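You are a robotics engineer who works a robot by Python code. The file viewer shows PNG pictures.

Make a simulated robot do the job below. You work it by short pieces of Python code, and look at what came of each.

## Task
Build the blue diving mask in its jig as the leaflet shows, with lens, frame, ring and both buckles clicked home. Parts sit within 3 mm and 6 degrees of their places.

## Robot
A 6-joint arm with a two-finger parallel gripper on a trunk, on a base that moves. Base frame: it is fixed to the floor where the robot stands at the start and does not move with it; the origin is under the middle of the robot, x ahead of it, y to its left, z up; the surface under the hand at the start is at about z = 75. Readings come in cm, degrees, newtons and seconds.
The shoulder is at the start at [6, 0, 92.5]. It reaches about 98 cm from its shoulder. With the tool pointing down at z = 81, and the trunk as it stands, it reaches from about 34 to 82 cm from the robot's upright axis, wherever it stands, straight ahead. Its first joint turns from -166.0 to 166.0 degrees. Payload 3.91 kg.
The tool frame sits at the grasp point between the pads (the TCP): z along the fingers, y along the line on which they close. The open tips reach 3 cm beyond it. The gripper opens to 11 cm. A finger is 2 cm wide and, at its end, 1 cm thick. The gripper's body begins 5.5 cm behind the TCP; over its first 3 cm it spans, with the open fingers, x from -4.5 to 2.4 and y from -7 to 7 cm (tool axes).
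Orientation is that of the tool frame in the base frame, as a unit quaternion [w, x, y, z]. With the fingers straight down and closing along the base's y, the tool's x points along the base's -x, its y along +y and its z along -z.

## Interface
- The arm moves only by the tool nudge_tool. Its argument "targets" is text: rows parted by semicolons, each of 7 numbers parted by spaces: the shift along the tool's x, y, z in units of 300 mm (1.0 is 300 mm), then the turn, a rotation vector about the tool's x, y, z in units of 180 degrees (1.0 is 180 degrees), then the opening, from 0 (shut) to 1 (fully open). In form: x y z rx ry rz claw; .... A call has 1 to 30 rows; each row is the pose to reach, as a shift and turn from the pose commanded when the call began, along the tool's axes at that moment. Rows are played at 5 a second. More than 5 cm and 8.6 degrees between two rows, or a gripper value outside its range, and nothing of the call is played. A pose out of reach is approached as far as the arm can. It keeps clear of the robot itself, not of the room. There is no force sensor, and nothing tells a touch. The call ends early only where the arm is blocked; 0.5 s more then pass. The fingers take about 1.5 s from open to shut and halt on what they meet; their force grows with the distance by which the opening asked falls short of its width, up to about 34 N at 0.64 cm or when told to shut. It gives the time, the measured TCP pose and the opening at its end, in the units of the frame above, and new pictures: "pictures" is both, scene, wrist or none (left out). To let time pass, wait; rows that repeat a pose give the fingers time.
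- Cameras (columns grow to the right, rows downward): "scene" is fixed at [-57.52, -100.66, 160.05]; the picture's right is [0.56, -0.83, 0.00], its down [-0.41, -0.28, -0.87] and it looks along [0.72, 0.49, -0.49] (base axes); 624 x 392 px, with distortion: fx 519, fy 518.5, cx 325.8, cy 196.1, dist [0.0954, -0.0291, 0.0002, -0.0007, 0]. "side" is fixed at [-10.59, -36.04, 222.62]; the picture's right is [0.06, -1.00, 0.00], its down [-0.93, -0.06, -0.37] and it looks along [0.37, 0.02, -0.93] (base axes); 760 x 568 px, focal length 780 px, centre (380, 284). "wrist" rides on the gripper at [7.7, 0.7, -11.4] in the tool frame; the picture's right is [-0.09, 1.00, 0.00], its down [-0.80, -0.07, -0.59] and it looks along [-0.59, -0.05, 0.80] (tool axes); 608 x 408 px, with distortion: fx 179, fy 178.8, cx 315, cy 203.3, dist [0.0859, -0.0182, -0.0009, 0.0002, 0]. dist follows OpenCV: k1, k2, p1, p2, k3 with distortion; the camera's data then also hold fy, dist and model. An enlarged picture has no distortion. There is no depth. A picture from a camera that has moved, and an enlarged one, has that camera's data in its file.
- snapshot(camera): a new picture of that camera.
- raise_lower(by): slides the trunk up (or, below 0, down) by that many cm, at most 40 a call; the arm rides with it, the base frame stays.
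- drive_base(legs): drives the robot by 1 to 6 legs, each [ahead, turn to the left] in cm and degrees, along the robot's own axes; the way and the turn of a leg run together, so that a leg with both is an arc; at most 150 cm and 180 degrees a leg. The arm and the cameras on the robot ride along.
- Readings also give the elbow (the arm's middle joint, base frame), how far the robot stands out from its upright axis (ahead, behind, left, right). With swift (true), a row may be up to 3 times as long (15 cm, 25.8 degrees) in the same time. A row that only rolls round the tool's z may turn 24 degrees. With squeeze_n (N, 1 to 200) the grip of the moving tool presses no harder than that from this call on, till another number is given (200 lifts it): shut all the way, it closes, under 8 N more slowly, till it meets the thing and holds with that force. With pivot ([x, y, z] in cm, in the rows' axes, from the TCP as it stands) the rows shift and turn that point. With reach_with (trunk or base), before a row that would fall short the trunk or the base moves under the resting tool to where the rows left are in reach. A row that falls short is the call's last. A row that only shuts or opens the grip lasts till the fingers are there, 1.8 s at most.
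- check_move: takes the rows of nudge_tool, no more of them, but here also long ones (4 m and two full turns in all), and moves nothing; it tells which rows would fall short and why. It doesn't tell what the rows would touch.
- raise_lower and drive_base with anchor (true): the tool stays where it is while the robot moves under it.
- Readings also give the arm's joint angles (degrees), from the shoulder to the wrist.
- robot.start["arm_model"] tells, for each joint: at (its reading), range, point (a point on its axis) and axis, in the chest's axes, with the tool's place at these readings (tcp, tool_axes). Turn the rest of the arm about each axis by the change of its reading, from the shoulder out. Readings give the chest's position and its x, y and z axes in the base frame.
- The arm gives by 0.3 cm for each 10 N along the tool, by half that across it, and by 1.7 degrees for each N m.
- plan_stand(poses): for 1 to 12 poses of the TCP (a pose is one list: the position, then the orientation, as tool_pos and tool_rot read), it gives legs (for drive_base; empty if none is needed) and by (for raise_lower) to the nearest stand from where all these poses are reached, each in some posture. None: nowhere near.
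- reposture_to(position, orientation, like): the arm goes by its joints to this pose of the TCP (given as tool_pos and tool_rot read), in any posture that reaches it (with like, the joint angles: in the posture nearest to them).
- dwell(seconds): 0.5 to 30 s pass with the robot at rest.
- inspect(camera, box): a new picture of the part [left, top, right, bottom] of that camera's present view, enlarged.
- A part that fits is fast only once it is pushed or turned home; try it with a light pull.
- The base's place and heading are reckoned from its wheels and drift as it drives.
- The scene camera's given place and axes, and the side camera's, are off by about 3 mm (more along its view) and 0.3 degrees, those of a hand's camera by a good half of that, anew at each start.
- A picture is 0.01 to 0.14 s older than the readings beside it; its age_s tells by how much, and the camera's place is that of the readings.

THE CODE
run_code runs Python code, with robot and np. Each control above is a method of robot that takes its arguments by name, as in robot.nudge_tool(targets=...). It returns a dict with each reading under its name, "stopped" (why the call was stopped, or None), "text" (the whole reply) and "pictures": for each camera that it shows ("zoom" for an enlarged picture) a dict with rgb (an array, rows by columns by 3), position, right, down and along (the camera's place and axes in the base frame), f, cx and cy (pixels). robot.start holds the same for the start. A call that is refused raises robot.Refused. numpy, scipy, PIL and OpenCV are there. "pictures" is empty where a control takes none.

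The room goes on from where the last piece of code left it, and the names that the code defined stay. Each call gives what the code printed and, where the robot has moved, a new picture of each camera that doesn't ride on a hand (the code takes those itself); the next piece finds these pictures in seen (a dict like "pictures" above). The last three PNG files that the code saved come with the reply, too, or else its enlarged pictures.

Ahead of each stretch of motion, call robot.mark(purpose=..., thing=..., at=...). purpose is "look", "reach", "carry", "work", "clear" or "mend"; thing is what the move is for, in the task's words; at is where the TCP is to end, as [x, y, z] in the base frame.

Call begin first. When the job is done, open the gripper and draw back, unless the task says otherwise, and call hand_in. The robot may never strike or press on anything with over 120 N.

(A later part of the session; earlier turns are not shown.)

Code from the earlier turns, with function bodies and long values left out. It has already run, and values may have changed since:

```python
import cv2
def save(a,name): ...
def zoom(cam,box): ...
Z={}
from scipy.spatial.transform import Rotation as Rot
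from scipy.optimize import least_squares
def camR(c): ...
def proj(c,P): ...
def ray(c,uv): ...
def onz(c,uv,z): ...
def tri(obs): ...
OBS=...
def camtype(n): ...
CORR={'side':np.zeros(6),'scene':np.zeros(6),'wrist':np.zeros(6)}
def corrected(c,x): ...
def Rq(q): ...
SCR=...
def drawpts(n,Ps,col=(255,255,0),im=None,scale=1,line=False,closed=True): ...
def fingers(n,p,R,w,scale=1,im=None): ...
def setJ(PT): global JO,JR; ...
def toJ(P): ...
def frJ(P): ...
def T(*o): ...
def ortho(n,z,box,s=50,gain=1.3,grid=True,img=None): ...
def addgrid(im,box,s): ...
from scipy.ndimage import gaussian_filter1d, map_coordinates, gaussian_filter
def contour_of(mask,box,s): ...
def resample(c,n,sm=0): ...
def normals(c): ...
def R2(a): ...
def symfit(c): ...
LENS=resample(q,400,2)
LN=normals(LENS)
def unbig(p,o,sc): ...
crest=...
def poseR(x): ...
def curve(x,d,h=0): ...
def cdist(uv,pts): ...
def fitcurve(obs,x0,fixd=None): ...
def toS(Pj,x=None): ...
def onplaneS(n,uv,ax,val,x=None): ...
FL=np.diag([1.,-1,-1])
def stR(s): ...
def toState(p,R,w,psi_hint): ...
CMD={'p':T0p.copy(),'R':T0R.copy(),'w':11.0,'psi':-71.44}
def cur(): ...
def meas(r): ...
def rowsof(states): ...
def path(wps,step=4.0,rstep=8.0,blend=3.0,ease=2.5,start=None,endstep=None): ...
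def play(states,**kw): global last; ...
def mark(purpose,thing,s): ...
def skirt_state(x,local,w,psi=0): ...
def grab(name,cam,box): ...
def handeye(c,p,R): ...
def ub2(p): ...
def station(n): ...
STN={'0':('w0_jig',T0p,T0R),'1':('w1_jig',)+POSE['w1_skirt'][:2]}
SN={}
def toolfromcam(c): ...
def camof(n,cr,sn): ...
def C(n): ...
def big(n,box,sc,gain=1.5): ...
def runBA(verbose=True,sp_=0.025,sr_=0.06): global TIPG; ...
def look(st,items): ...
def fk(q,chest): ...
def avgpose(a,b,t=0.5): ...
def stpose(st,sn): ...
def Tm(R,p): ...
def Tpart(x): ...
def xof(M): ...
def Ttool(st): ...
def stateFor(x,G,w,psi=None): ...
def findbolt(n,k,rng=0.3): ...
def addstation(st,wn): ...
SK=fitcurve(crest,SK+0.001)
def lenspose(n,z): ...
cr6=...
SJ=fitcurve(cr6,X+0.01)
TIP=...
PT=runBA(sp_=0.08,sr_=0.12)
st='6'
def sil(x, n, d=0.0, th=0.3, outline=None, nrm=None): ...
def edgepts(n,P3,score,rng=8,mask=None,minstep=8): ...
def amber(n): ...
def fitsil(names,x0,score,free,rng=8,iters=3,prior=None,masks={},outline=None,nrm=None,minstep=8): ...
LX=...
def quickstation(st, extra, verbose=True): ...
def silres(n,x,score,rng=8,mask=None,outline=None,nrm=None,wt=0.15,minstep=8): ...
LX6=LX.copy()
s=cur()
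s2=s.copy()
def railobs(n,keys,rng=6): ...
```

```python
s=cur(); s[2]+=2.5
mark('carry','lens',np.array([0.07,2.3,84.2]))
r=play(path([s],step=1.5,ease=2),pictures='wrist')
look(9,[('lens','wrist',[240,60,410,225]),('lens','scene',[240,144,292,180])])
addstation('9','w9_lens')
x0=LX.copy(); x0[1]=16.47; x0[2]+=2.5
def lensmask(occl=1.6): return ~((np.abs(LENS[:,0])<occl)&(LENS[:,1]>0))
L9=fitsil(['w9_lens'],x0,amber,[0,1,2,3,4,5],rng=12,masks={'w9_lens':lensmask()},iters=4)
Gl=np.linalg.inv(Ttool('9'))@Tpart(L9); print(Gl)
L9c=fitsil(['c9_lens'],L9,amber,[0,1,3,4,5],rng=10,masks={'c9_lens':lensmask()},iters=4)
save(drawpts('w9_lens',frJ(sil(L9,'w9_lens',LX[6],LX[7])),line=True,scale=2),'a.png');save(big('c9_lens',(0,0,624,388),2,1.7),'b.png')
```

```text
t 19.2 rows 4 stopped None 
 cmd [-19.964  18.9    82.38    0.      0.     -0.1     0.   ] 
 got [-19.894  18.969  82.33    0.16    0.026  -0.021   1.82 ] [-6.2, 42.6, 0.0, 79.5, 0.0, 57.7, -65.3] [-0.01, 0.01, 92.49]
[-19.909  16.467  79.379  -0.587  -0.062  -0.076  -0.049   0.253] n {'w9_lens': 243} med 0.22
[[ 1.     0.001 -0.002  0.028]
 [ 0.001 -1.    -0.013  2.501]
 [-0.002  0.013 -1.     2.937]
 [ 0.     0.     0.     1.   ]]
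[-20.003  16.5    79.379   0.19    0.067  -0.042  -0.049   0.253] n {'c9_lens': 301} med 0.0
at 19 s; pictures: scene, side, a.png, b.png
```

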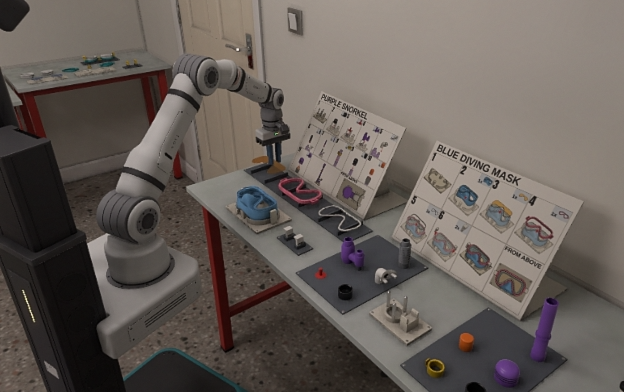

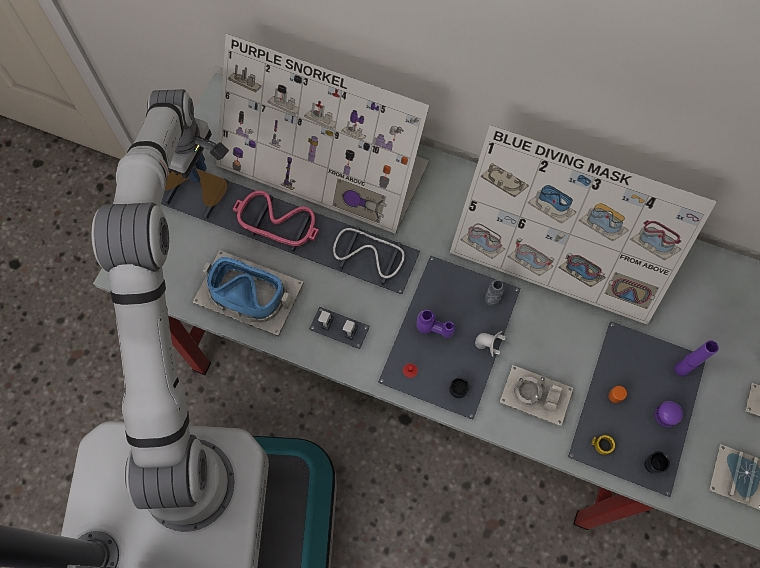

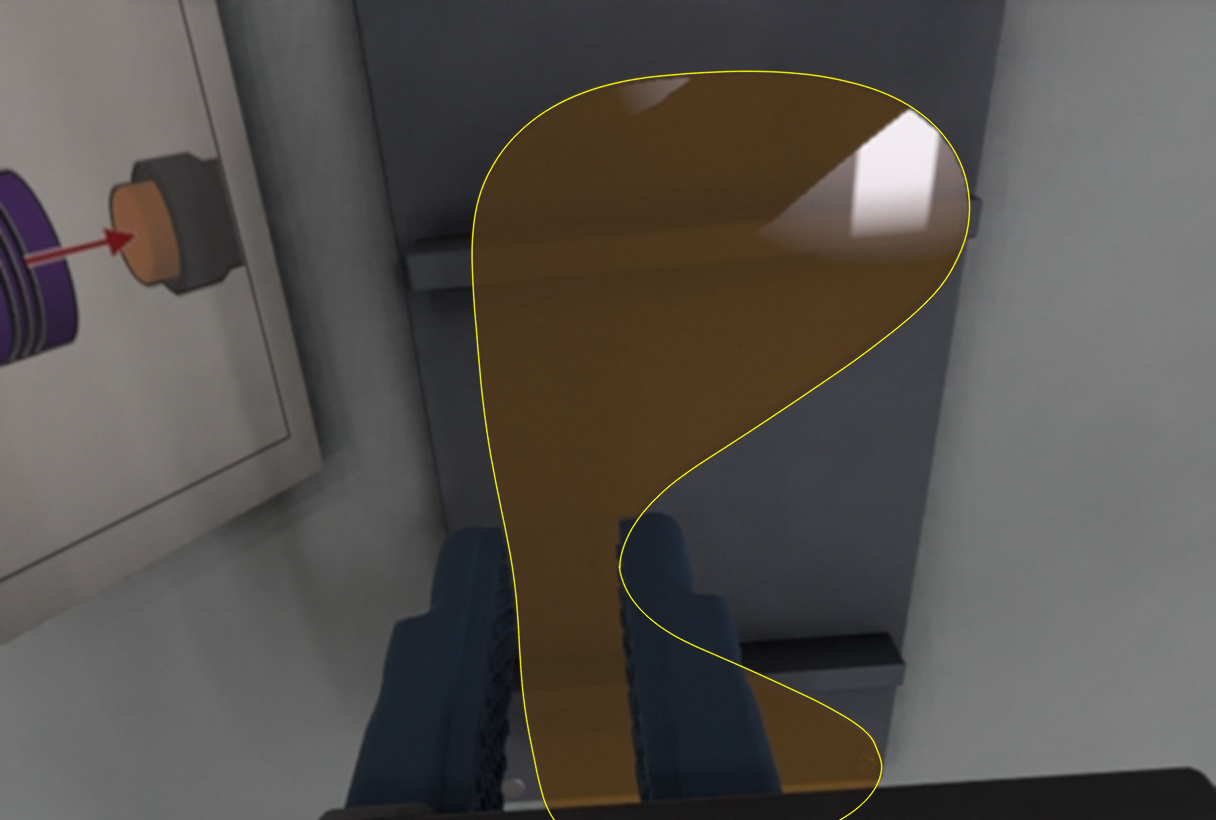

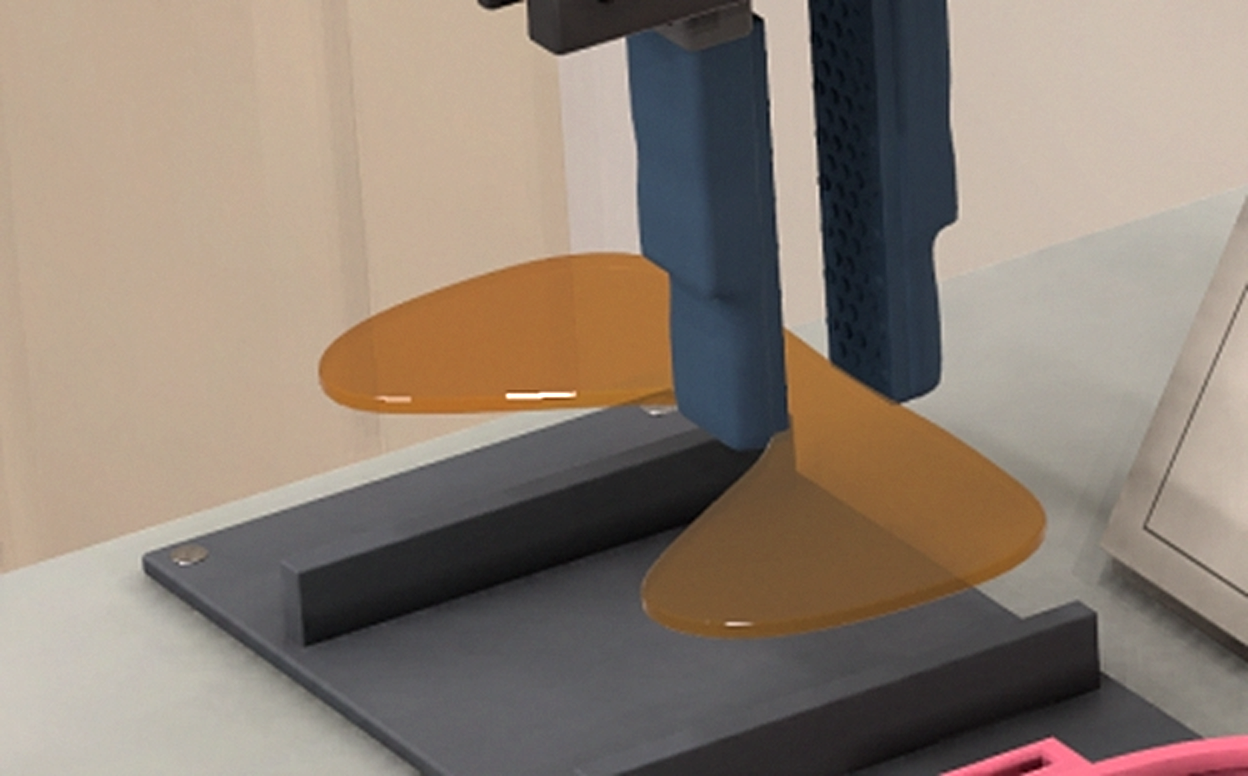

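```python
SJ=fitcurve(cr6,SJ+0.001)
Gl_=Gl.copy(); Gl_[:3,:3]=FL@Rot.from_euler('z',-0.05,degrees=True).as_matrix()
hov=stateFor([SJ[0],SJ[1],81.85,0,0,SJ[5]],Gl_,0); print(hov)
c0=cur(); up=c0.copy(); up[2]=87.5; ov=hov.copy(); ov[2]=87.8
mark('carry','lens',hov-np.array([0,0,0.7,0,0,0,0]))
P=path([up,ov,hov],step=3.5,blend=[4,2.0],ease=3); print(P[:,:3])
r=play(P,pictures='wrist')
look(10,[('all','wrist',[150,0,480,230]),('lens','wrist',[240,50,420,225]),('sk','scene',[232,182,286,226]),('sk','side',[200,250,292,322])])
addstation('10','w10_lens')
save(big('w10_lens',(0,0,608,410),2,1.7),'a.png');save(big('c10_sk',(0,0,624,388),2,1.7),'b.png');save(big('s10_sk',(0,0,760,568),1.5,1.7),'c.png')
```

```text
[ 0.07  -0.143 81.106  0.45   0.486 -0.135  0.129] 1.9168847107708533 [0.032 0.025 0.053 0.658 0.409 0.313 0.018]
[ 0.046  2.357 84.787 -0.     0.    -0.085  0.   ]
[[-19.964  18.9    82.911]
 [-19.909  18.854  84.5  ]
 [-18.962  18.071  86.776]
 [-16.628  16.142  87.55 ]
 [-14.174  14.113  87.587]
 [-11.719  12.084  87.624]
 [ -9.265  10.055  87.66 ]
 [ -6.811   8.026  87.697]
 [ -4.357   5.997  87.734]
 [ -1.902   3.968  87.771]
 [ -0.115   2.49   86.881]
 [  0.046   2.357  85.318]
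 [  0.046   2.357  84.787]]
t 22.3 rows 13 stopped None 
 cmd [ 0.046  2.357 84.787  0.     0.    -0.085  0.   ] 
 got [ 0.031  2.444 84.8    0.16   0.026 -0.021  1.82 ] [9.6, 14.7, 0.0, 123.2, 0.0, 42.0, -81.1] [-0.03, 0.01, 92.5]
at 22 s; pictures: scene, side, a.png, b.png, c.png
```

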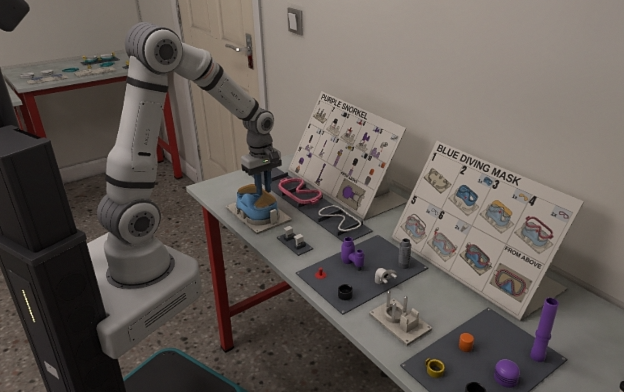

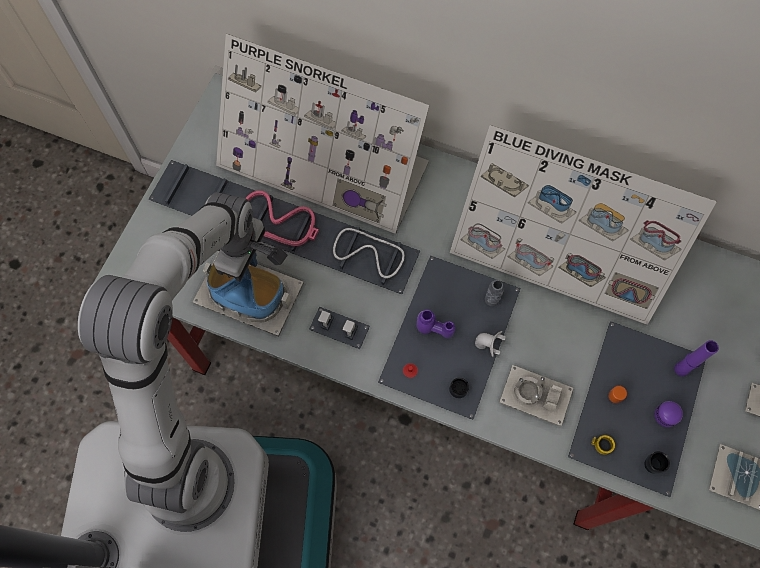

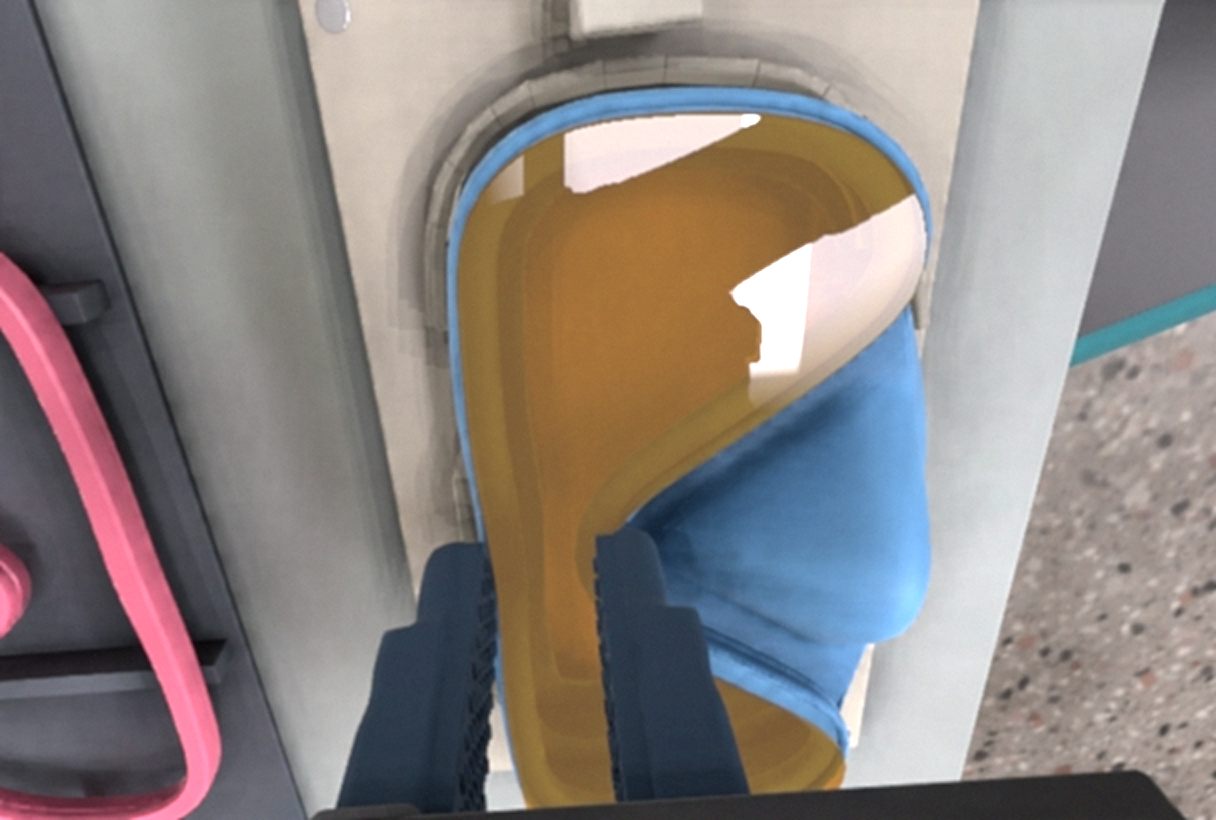

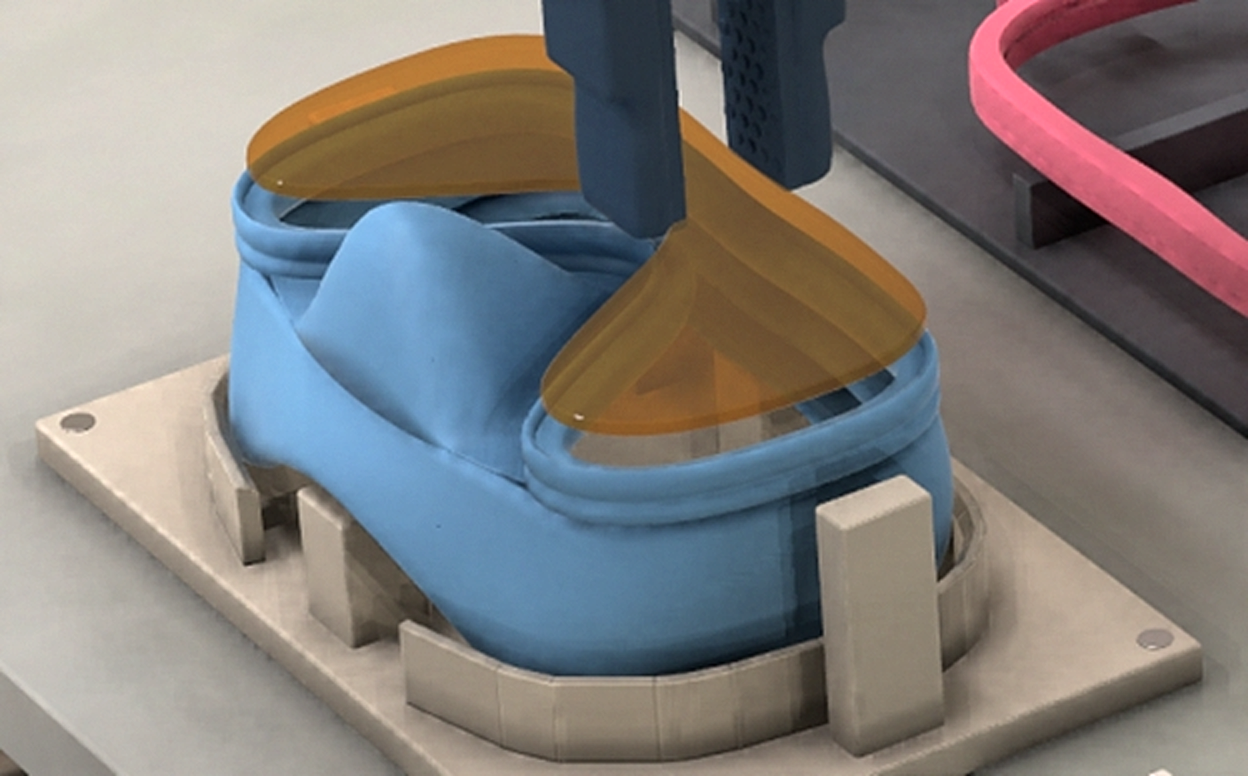

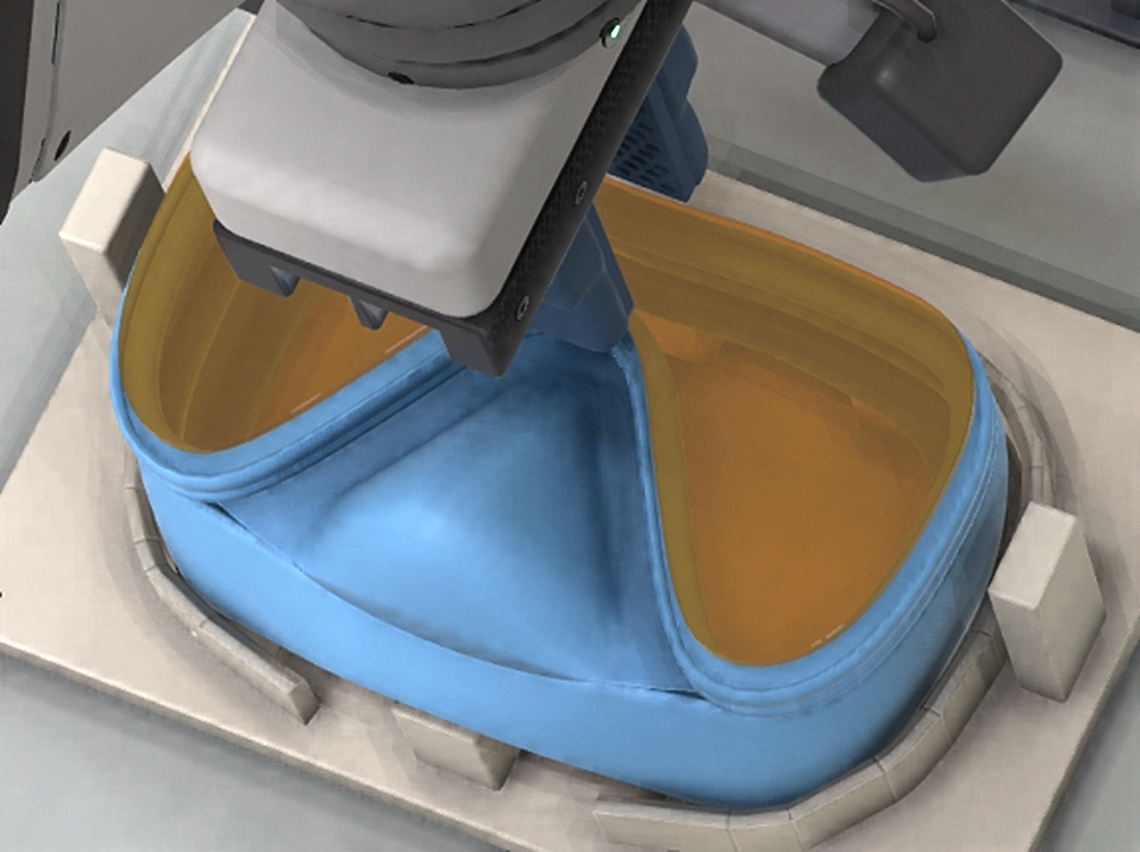

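```python
def blue(n): im=Z[n]['rgb'].astype(float); return 100*(im[...,2]-im[...,0])/(im[...,2]+im[...,0]+20)
def tubesil(x,n,d,h,rad,side):
    # silhouette of a round bead along the outline; side +1 outer, -1 inner
    cam=toS(toJ(C(n)['position']),x); q=np.c_[LENS+d*LN,np.full(len(LENS),h)]
    t=np.c_[-LN[:,1],LN[:,0],np.zeros(len(LN))]; v=cam-q; m=np.cross(t,v); m/=np.linalg.norm(m,axis=1)[:,None]
    m*=np.sign(np.sum(m[:,:2]*LN,1))[:,None]*side
    el=np.sum(v[:,:2]*LN,1)/v[:,2]
    return (q+rad*m)@poseR(x).T+x[:3],el
def skedges(n,x,g,side,rng=5):
    P,el=tubesil(x,n,*g,side); sc=blue(n)
    mask=(el<-0.08) if side>0 else (el>0.0)
    if side>0: mask&=~((np.abs(LENS[:,0])<4.6)&(LENS[:,1]<2.5))
    E,idx=edgepts(n,P,sc*side,rng,mask,minstep=14)
    if len(E)==0: return E
    uv=proj(C(n),frJ(P)); return E
views={'A':['s_skirt','w0_skirt','c_sk2','w1_skirt','w2_skirt'],'B':['s6_sk','c6_sk']}
SK=fitcurve(crest,SK+0.001)
y=np.r_[SK[:6],SJ[:6],0.15,-0.1,0.1,-0.35,-0.35,0.15]
for it in range(3):
    E={}
    for g,o in (('A',0),('B',6)):
        for n in views[g]:
            for side,oo in ((1,12),(-1,15)): E[n,side]=skedges(n,y[o:o+6],y[oo:oo+3],side,7 if it==0 else 4)
    def f(yy):
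        r=[]
        for g,o in (('A',0),('B',6)):
            for n in views[g]:
                for side,oo in ((1,12),(-1,15)):
                    if len(E[n,side]): r.append(cdist(proj(C(n),frJ(tubesil(yy[o:o+6],n,*yy[oo:oo+3],side)[0])),E[n,side]))
        r.append([(yy[13]+yy[14])*1000,(yy[14]-0.1)*30,(yy[17]-0.15)*30])
        return np.concatenate(r)
    o_=least_squares(f,y,loss='cauchy',f_scale=0.7,x_scale=0.1); y=o_.x
    print(y[:6],y[6:12],y[12:],np.median(np.abs(o_.fun)))
print({k:len(v) for k,v in E.items()})
RIM=y[12:].copy(); SJ2=y[6:12].copy()
def showE(n,x,scale=2):
    im=None
    for side,oo in ((1,0),(-1,3)):
        im=drawpts(n,frJ(tubesil(x,n,*RIM[oo:oo+3],side)[0]),line=True,scale=scale,im=im)
        for p in E.get((n,side),[]): cv2.circle(im,tuple(np.round((p+.5)*scale-.5).astype(int)),1,(255,0,0),-1)
    return im
save(showE('s6_sk',SJ2,1.5),'a.png');save(showE('c6_sk',SJ2),'b.png')
```

```text
[-19.471   0.36   80.292   5.449   0.368   0.385   0.148] 1.530199743139449 [0.017 0.02  0.033 0.582 0.258 0.214 0.011]
[-19.493   0.359  80.368   4.787   0.173   0.063] [ 0.036 -0.156 81.193  0.433  0.103 -0.266] [ 0.126 -0.111  0.111 -0.145 -0.458  0.371] 0.2644653184737119
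[-19.491   0.358  80.366   4.82    0.194   0.077] [ 0.036 -0.155 81.189  0.434  0.121 -0.252] [ 0.131 -0.105  0.105 -0.14  -0.454  0.376] 0.25021272124836474
[-19.491   0.359  80.366   4.81    0.193   0.075] [ 0.036 -0.155 81.189  0.439  0.124 -0.25 ] [ 0.13  -0.106  0.106 -0.14  -0.452  0.374] 0.25240222532093914
{('s_skirt', 1): 178, ('s_skirt', -1): 95, ('w0_skirt', 1): 191, ('w0_skirt', -1): 44, ('c_sk2', 1): 181, ('c_sk2', -1): 52, ('w1_skirt', 1): 197, ('w1_skirt', -1): 22, ('w2_skirt', 1): 80, ('w2_skirt', -1): 37, ('s6_sk', 1): 178, ('s6_sk', -1): 122, ('c6_sk', 1): 180, ('c6_sk', -1): 56}
at 22 s; pictures: a.png, b.png
```

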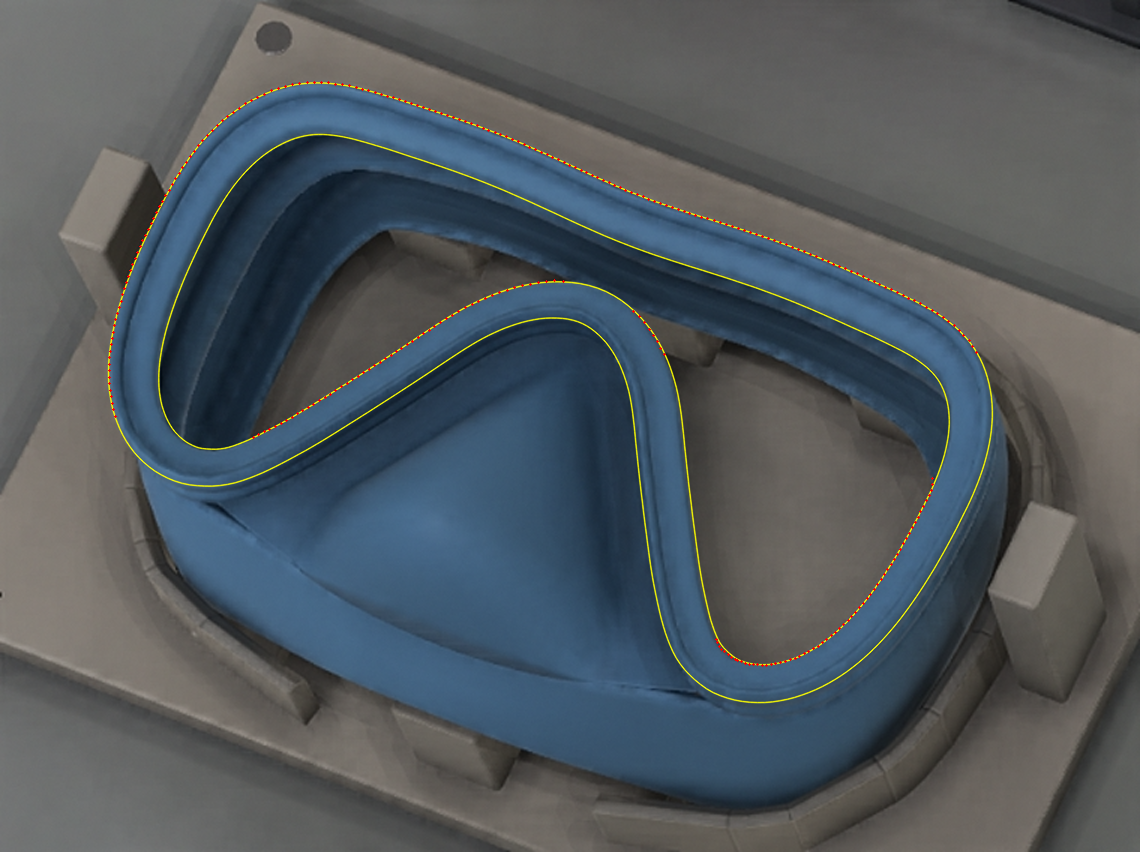

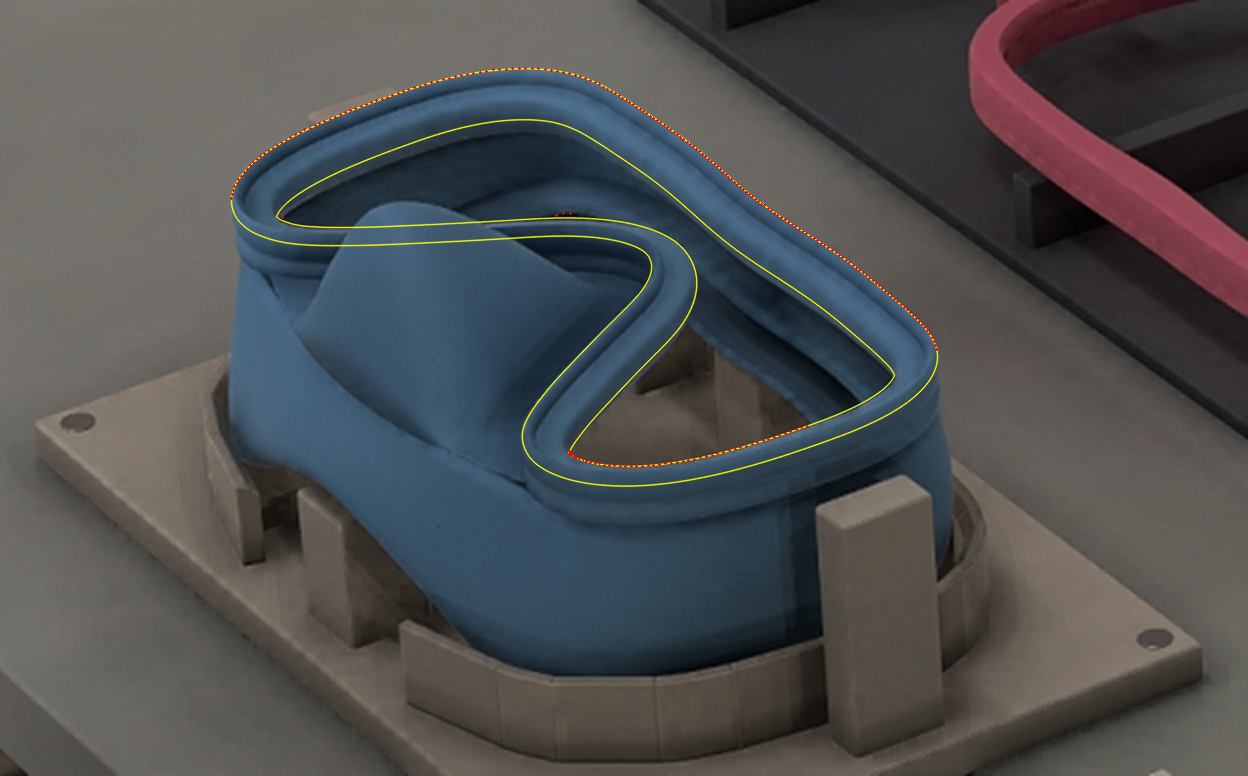

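```python
x0=np.r_[0.04,-0.1,81.87,0,0,0,LX[6],LX[7]]
mk={'s10_sk':~((LENS[:,0]<1.5)&(LENS[:,1]>0)),'c10_sk':lensmask(2.5)}
L10=fitsil(['s10_sk','c10_sk'],x0,amber,[0,1,2,3,4,5],rng=8,masks=mk,iters=4)
def boltres(n,keys):
    o=[(k,findbolt(n,k)) for k in keys]; o=[(k,f) for k,f in o if f is not None]; print([(k,f[1].round(1),f[2]) for k,f in o])
    return lambda sn: np.concatenate([(proj(camof(n,CORR,sn),PT[k])[0]-f[0])/0.5 for k,f in o])
def scrres(n,st,obs):
    ys={'a':-4.579,'b':-2.513,'c':2.513,'d':4.579}
    def f(sn):
        p,R=stpose(st,sn); return np.concatenate([(proj(C(n),p+R@np.array([2.363,ys[k],-6.432]))[0]-uv)/1.0 for k,uv in obs.items()])
    return f
br=boltres('w10_all',['Jfr','Jnr']); sr=scrres('s10_sk','10',{'d':unbig((523.5,307),0,1.5),'c':unbig((582,192),0,1.5)})
quickstation('10',lambda sn:np.r_[br(sn),sr(sn)])
print('via tool',xof(Ttool('10')@Gl))
Lw=fitsil(['w10_lens'],L10,amber,[0,1,2,3,4,5],rng=8,masks={'w10_lens':lensmask()},iters=3)
print(np.linalg.inv(Ttool('10'))@Tpart(Lw))
im=showE('w10_lens',SJ2); save(drawpts('w10_lens',frJ(sil(L10,'w10_lens',LX[6],LX[7])),line=True,scale=2,im=im,col=(0,255,0)),'a.png')
save(drawpts('s10_sk',frJ(sil(L10,'s10_sk',LX[6],LX[7])),line=True,scale=1.5),'b.png')
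```

```text
[ 0.067 -0.071 81.886  0.124 -0.019  0.025 -0.049  0.253] n {'s10_sk': 256, 'c10_sk': 272} med 0.25
[('Jfr', np.float64(1.8), array([-0.01,  0.02, -0.  ])), ('Jnr', np.float64(4.0), array([-0.03,  0.02, -0.  ]))]
10 true [ 0.058  2.438 84.819  0.06   0.12   0.061] cmd [ 0.046  2.357 84.787 -0.     0.    -0.085] rms 0.37
via tool [ 0.082 -0.06  81.879 -0.703  0.017  0.028]
[ 0.083 -0.067 81.872 -0.991  0.17   0.112 -0.049  0.253] n {'w10_lens': 243} med 0.24
[[ 1.    -0.001  0.001  0.029]
 [-0.001 -1.    -0.018  2.508]
 [ 0.001  0.018 -1.     2.944]
 [ 0.     0.     0.     1.   ]]
at 22 s; pictures: a.png, b.png
```

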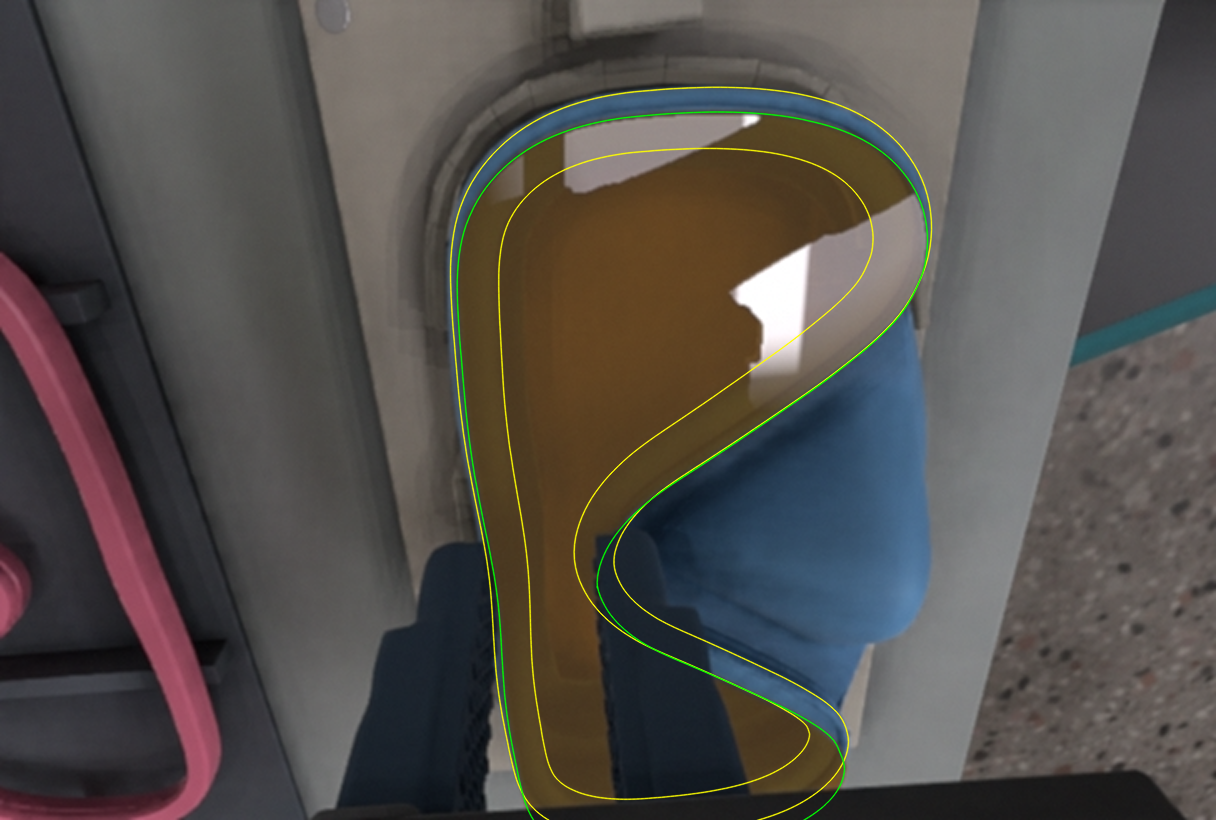

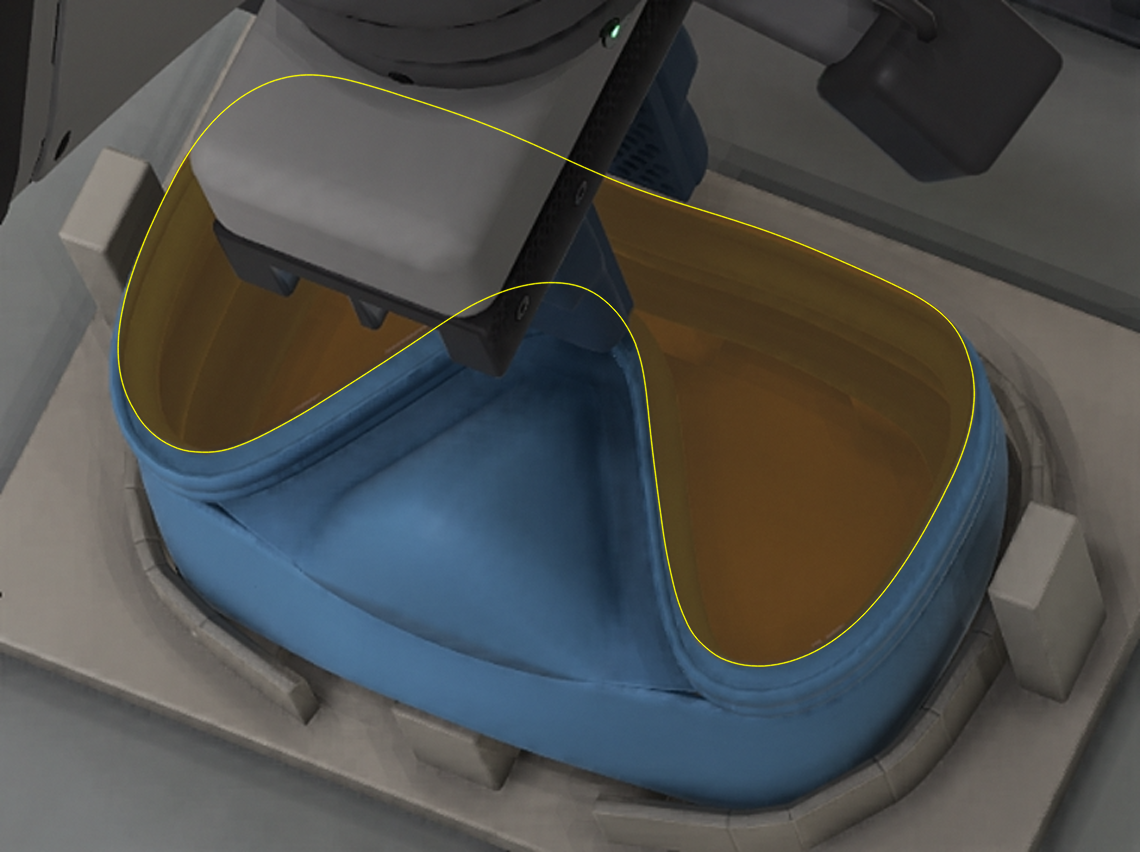

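```python
s=cur(); s[0]-=0.025; s[1]-=0.085; s[5]-=0.28; s1=s.copy(); s1[2]-=0.3; s[2]-=0.58
mark('carry','lens',s)
r=play([s1,s],pictures='wrist')
look(11,[('lens','wrist',[240,50,420,225]),('sk','scene',[232,182,286,226]),('sk','side',[200,250,292,322])])
addstation('11','w11_lens')
x0=L10.copy(); x0[2]-=0.58; x0[1]-=0.08
mk={'s11_sk':~((LENS[:,0]<1.5)&(LENS[:,1]>0)),'c11_sk':lensmask(2.5)}
L11=fitsil(['s11_sk','c11_sk'],x0,amber,[0,1,2,3,4,5],rng=8,masks=mk,iters=4); print(SJ2)
save(big('w11_lens',(0,0,608,410),2,1.7),'a.png');save(big('c11_sk',(0,0,624,388),2,1.7),'b.png');save(big('s11_sk',(0,0,760,568),1.5,1.7),'c.png')
```

```text
t 22.9 rows 2 stopped None 
 cmd [ 0.021  2.272 84.207 -0.     0.    -0.365  0.   ] 
 got [ 0.003  2.308 84.23   0.16   0.025 -0.434  1.82 ] [9.4, 15.2, 0.0, 123.7, 0.0, 41.0, -80.4] [-0.02, 0.01, 92.49]
[-0.041 -0.172 81.289  0.179  0.053 -0.452 -0.049  0.253] n {'s11_sk': 256, 'c11_sk': 253} med 0.25
[ 0.036 -0.155 81.189  0.439  0.124 -0.25 ]
at 23 s; pictures: scene, side, a.png, b.png, c.png
```

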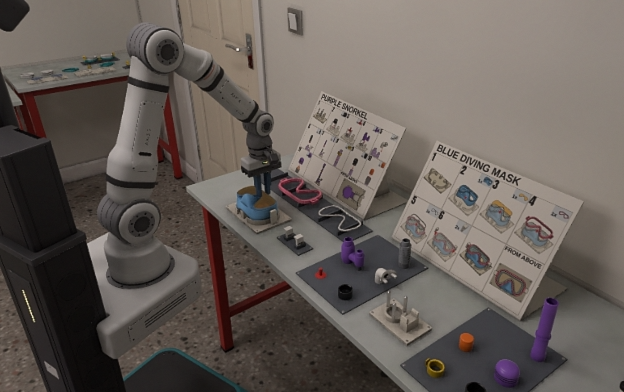

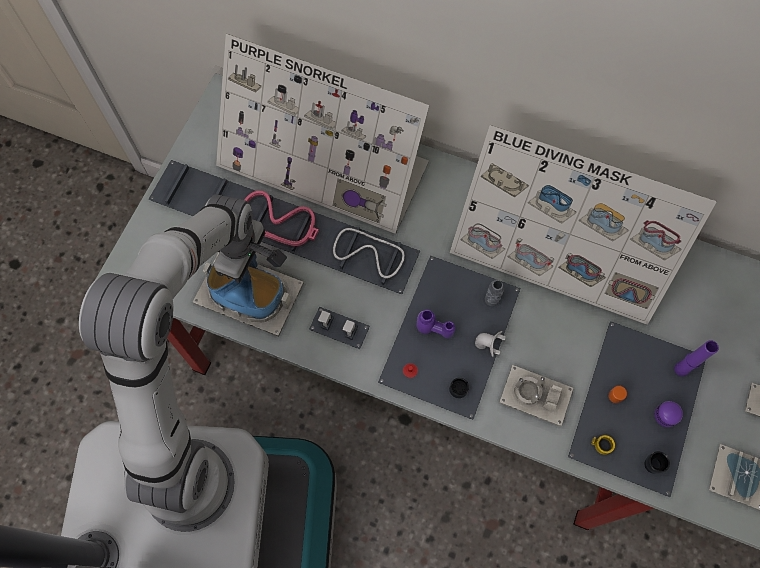

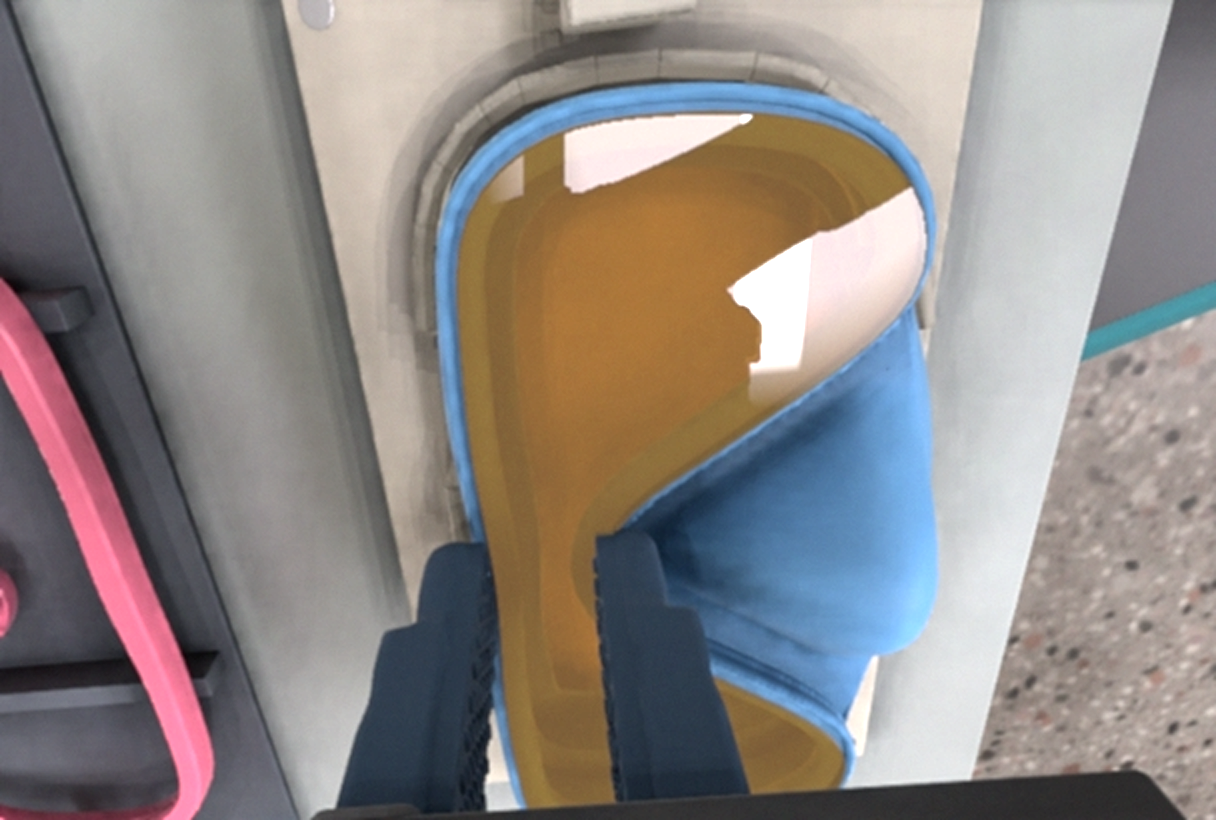

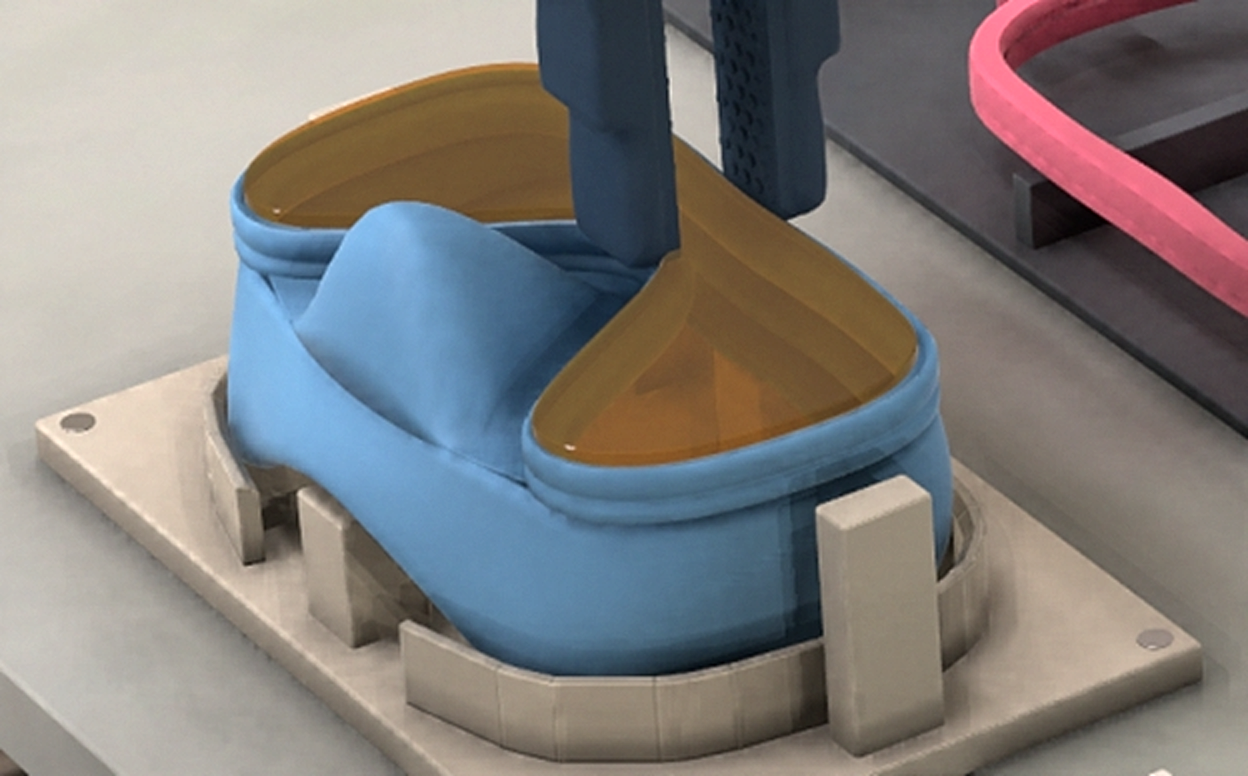

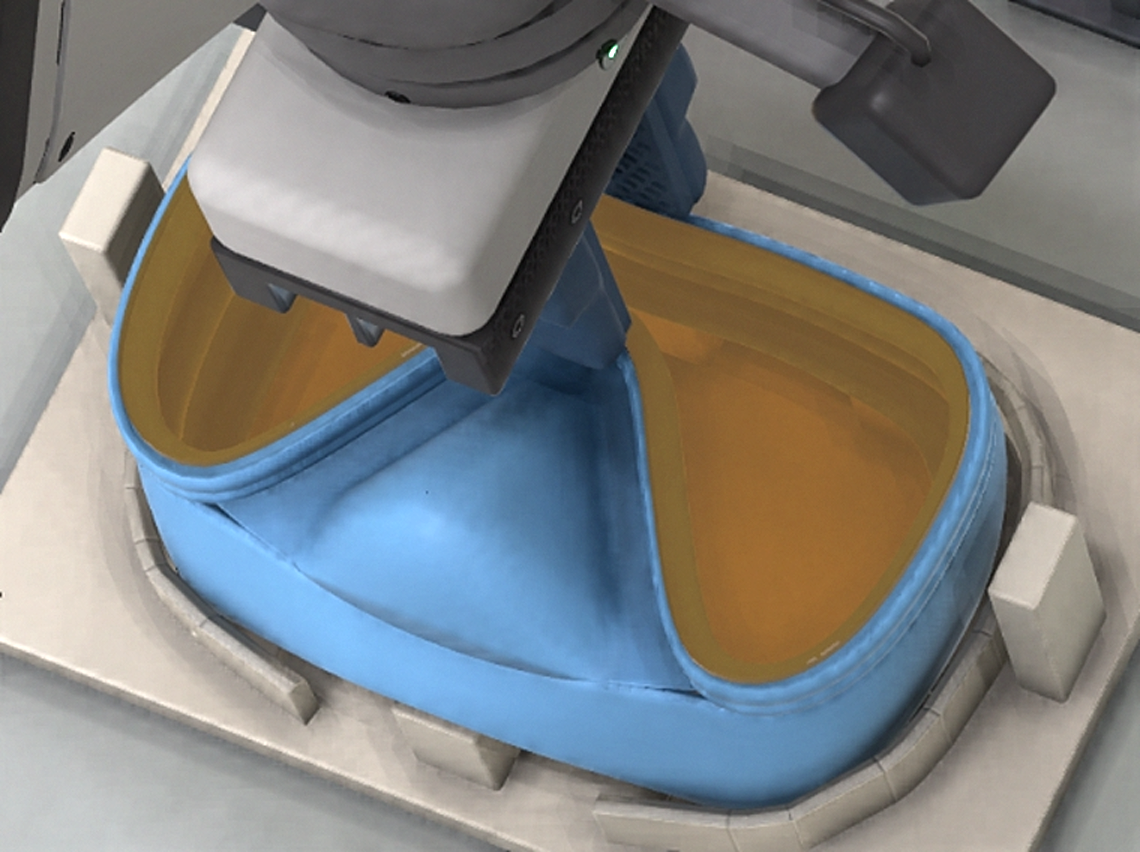

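```python
s=cur(); s[0]+=0.03; s[5]+=0.06; s[2]-=0.17
r=play([s],pictures='wrist')
def checklens(st,x0):
    look(st,[('lens','wrist',[240,50,420,225]),('sk','scene',[232,182,286,226]),('sk','side',[200,250,292,322])])
    addstation(str(st),'w%d_lens'%st); a,b='s%d_sk'%st,'c%d_sk'%st
    mk={a:~((LENS[:,0]<1.5)&(LENS[:,1]>0)),b:lensmask(2.5)}
    L=fitsil([a,b],x0,amber,[0,1,2,3,4,5],rng=8,masks=mk,iters=4)
    save(big('w%d_lens'%st,(0,0,608,410),2,1.7),'a.png');save(big(b,(0,0,624,388),2,1.7),'b.png');save(big(a,(0,0,760,568),1.5,1.7),'c.png'); return L
L12=checklens(12,L11); print(SJ2)
```

```text
t 23.4 rows 1 stopped None 
 cmd [ 0.051  2.272 84.037 -0.     0.    -0.305  0.   ] 
 got [-0.001  2.318 84.19  -0.     0.    -0.433  1.82 ] [9.4, 15.3, 0.0, 123.6, 0.0, 40.9, -80.5] [-0.03, 0.01, 92.5]
[-0.042 -0.167 81.253  0.1    0.063 -0.407 -0.049  0.253] n {'s12_sk': 256, 'c12_sk': 253} med 0.25
[ 0.036 -0.155 81.189  0.439  0.124 -0.25 ]
at 23 s; pictures: scene, side, a.png, b.png, c.png
```

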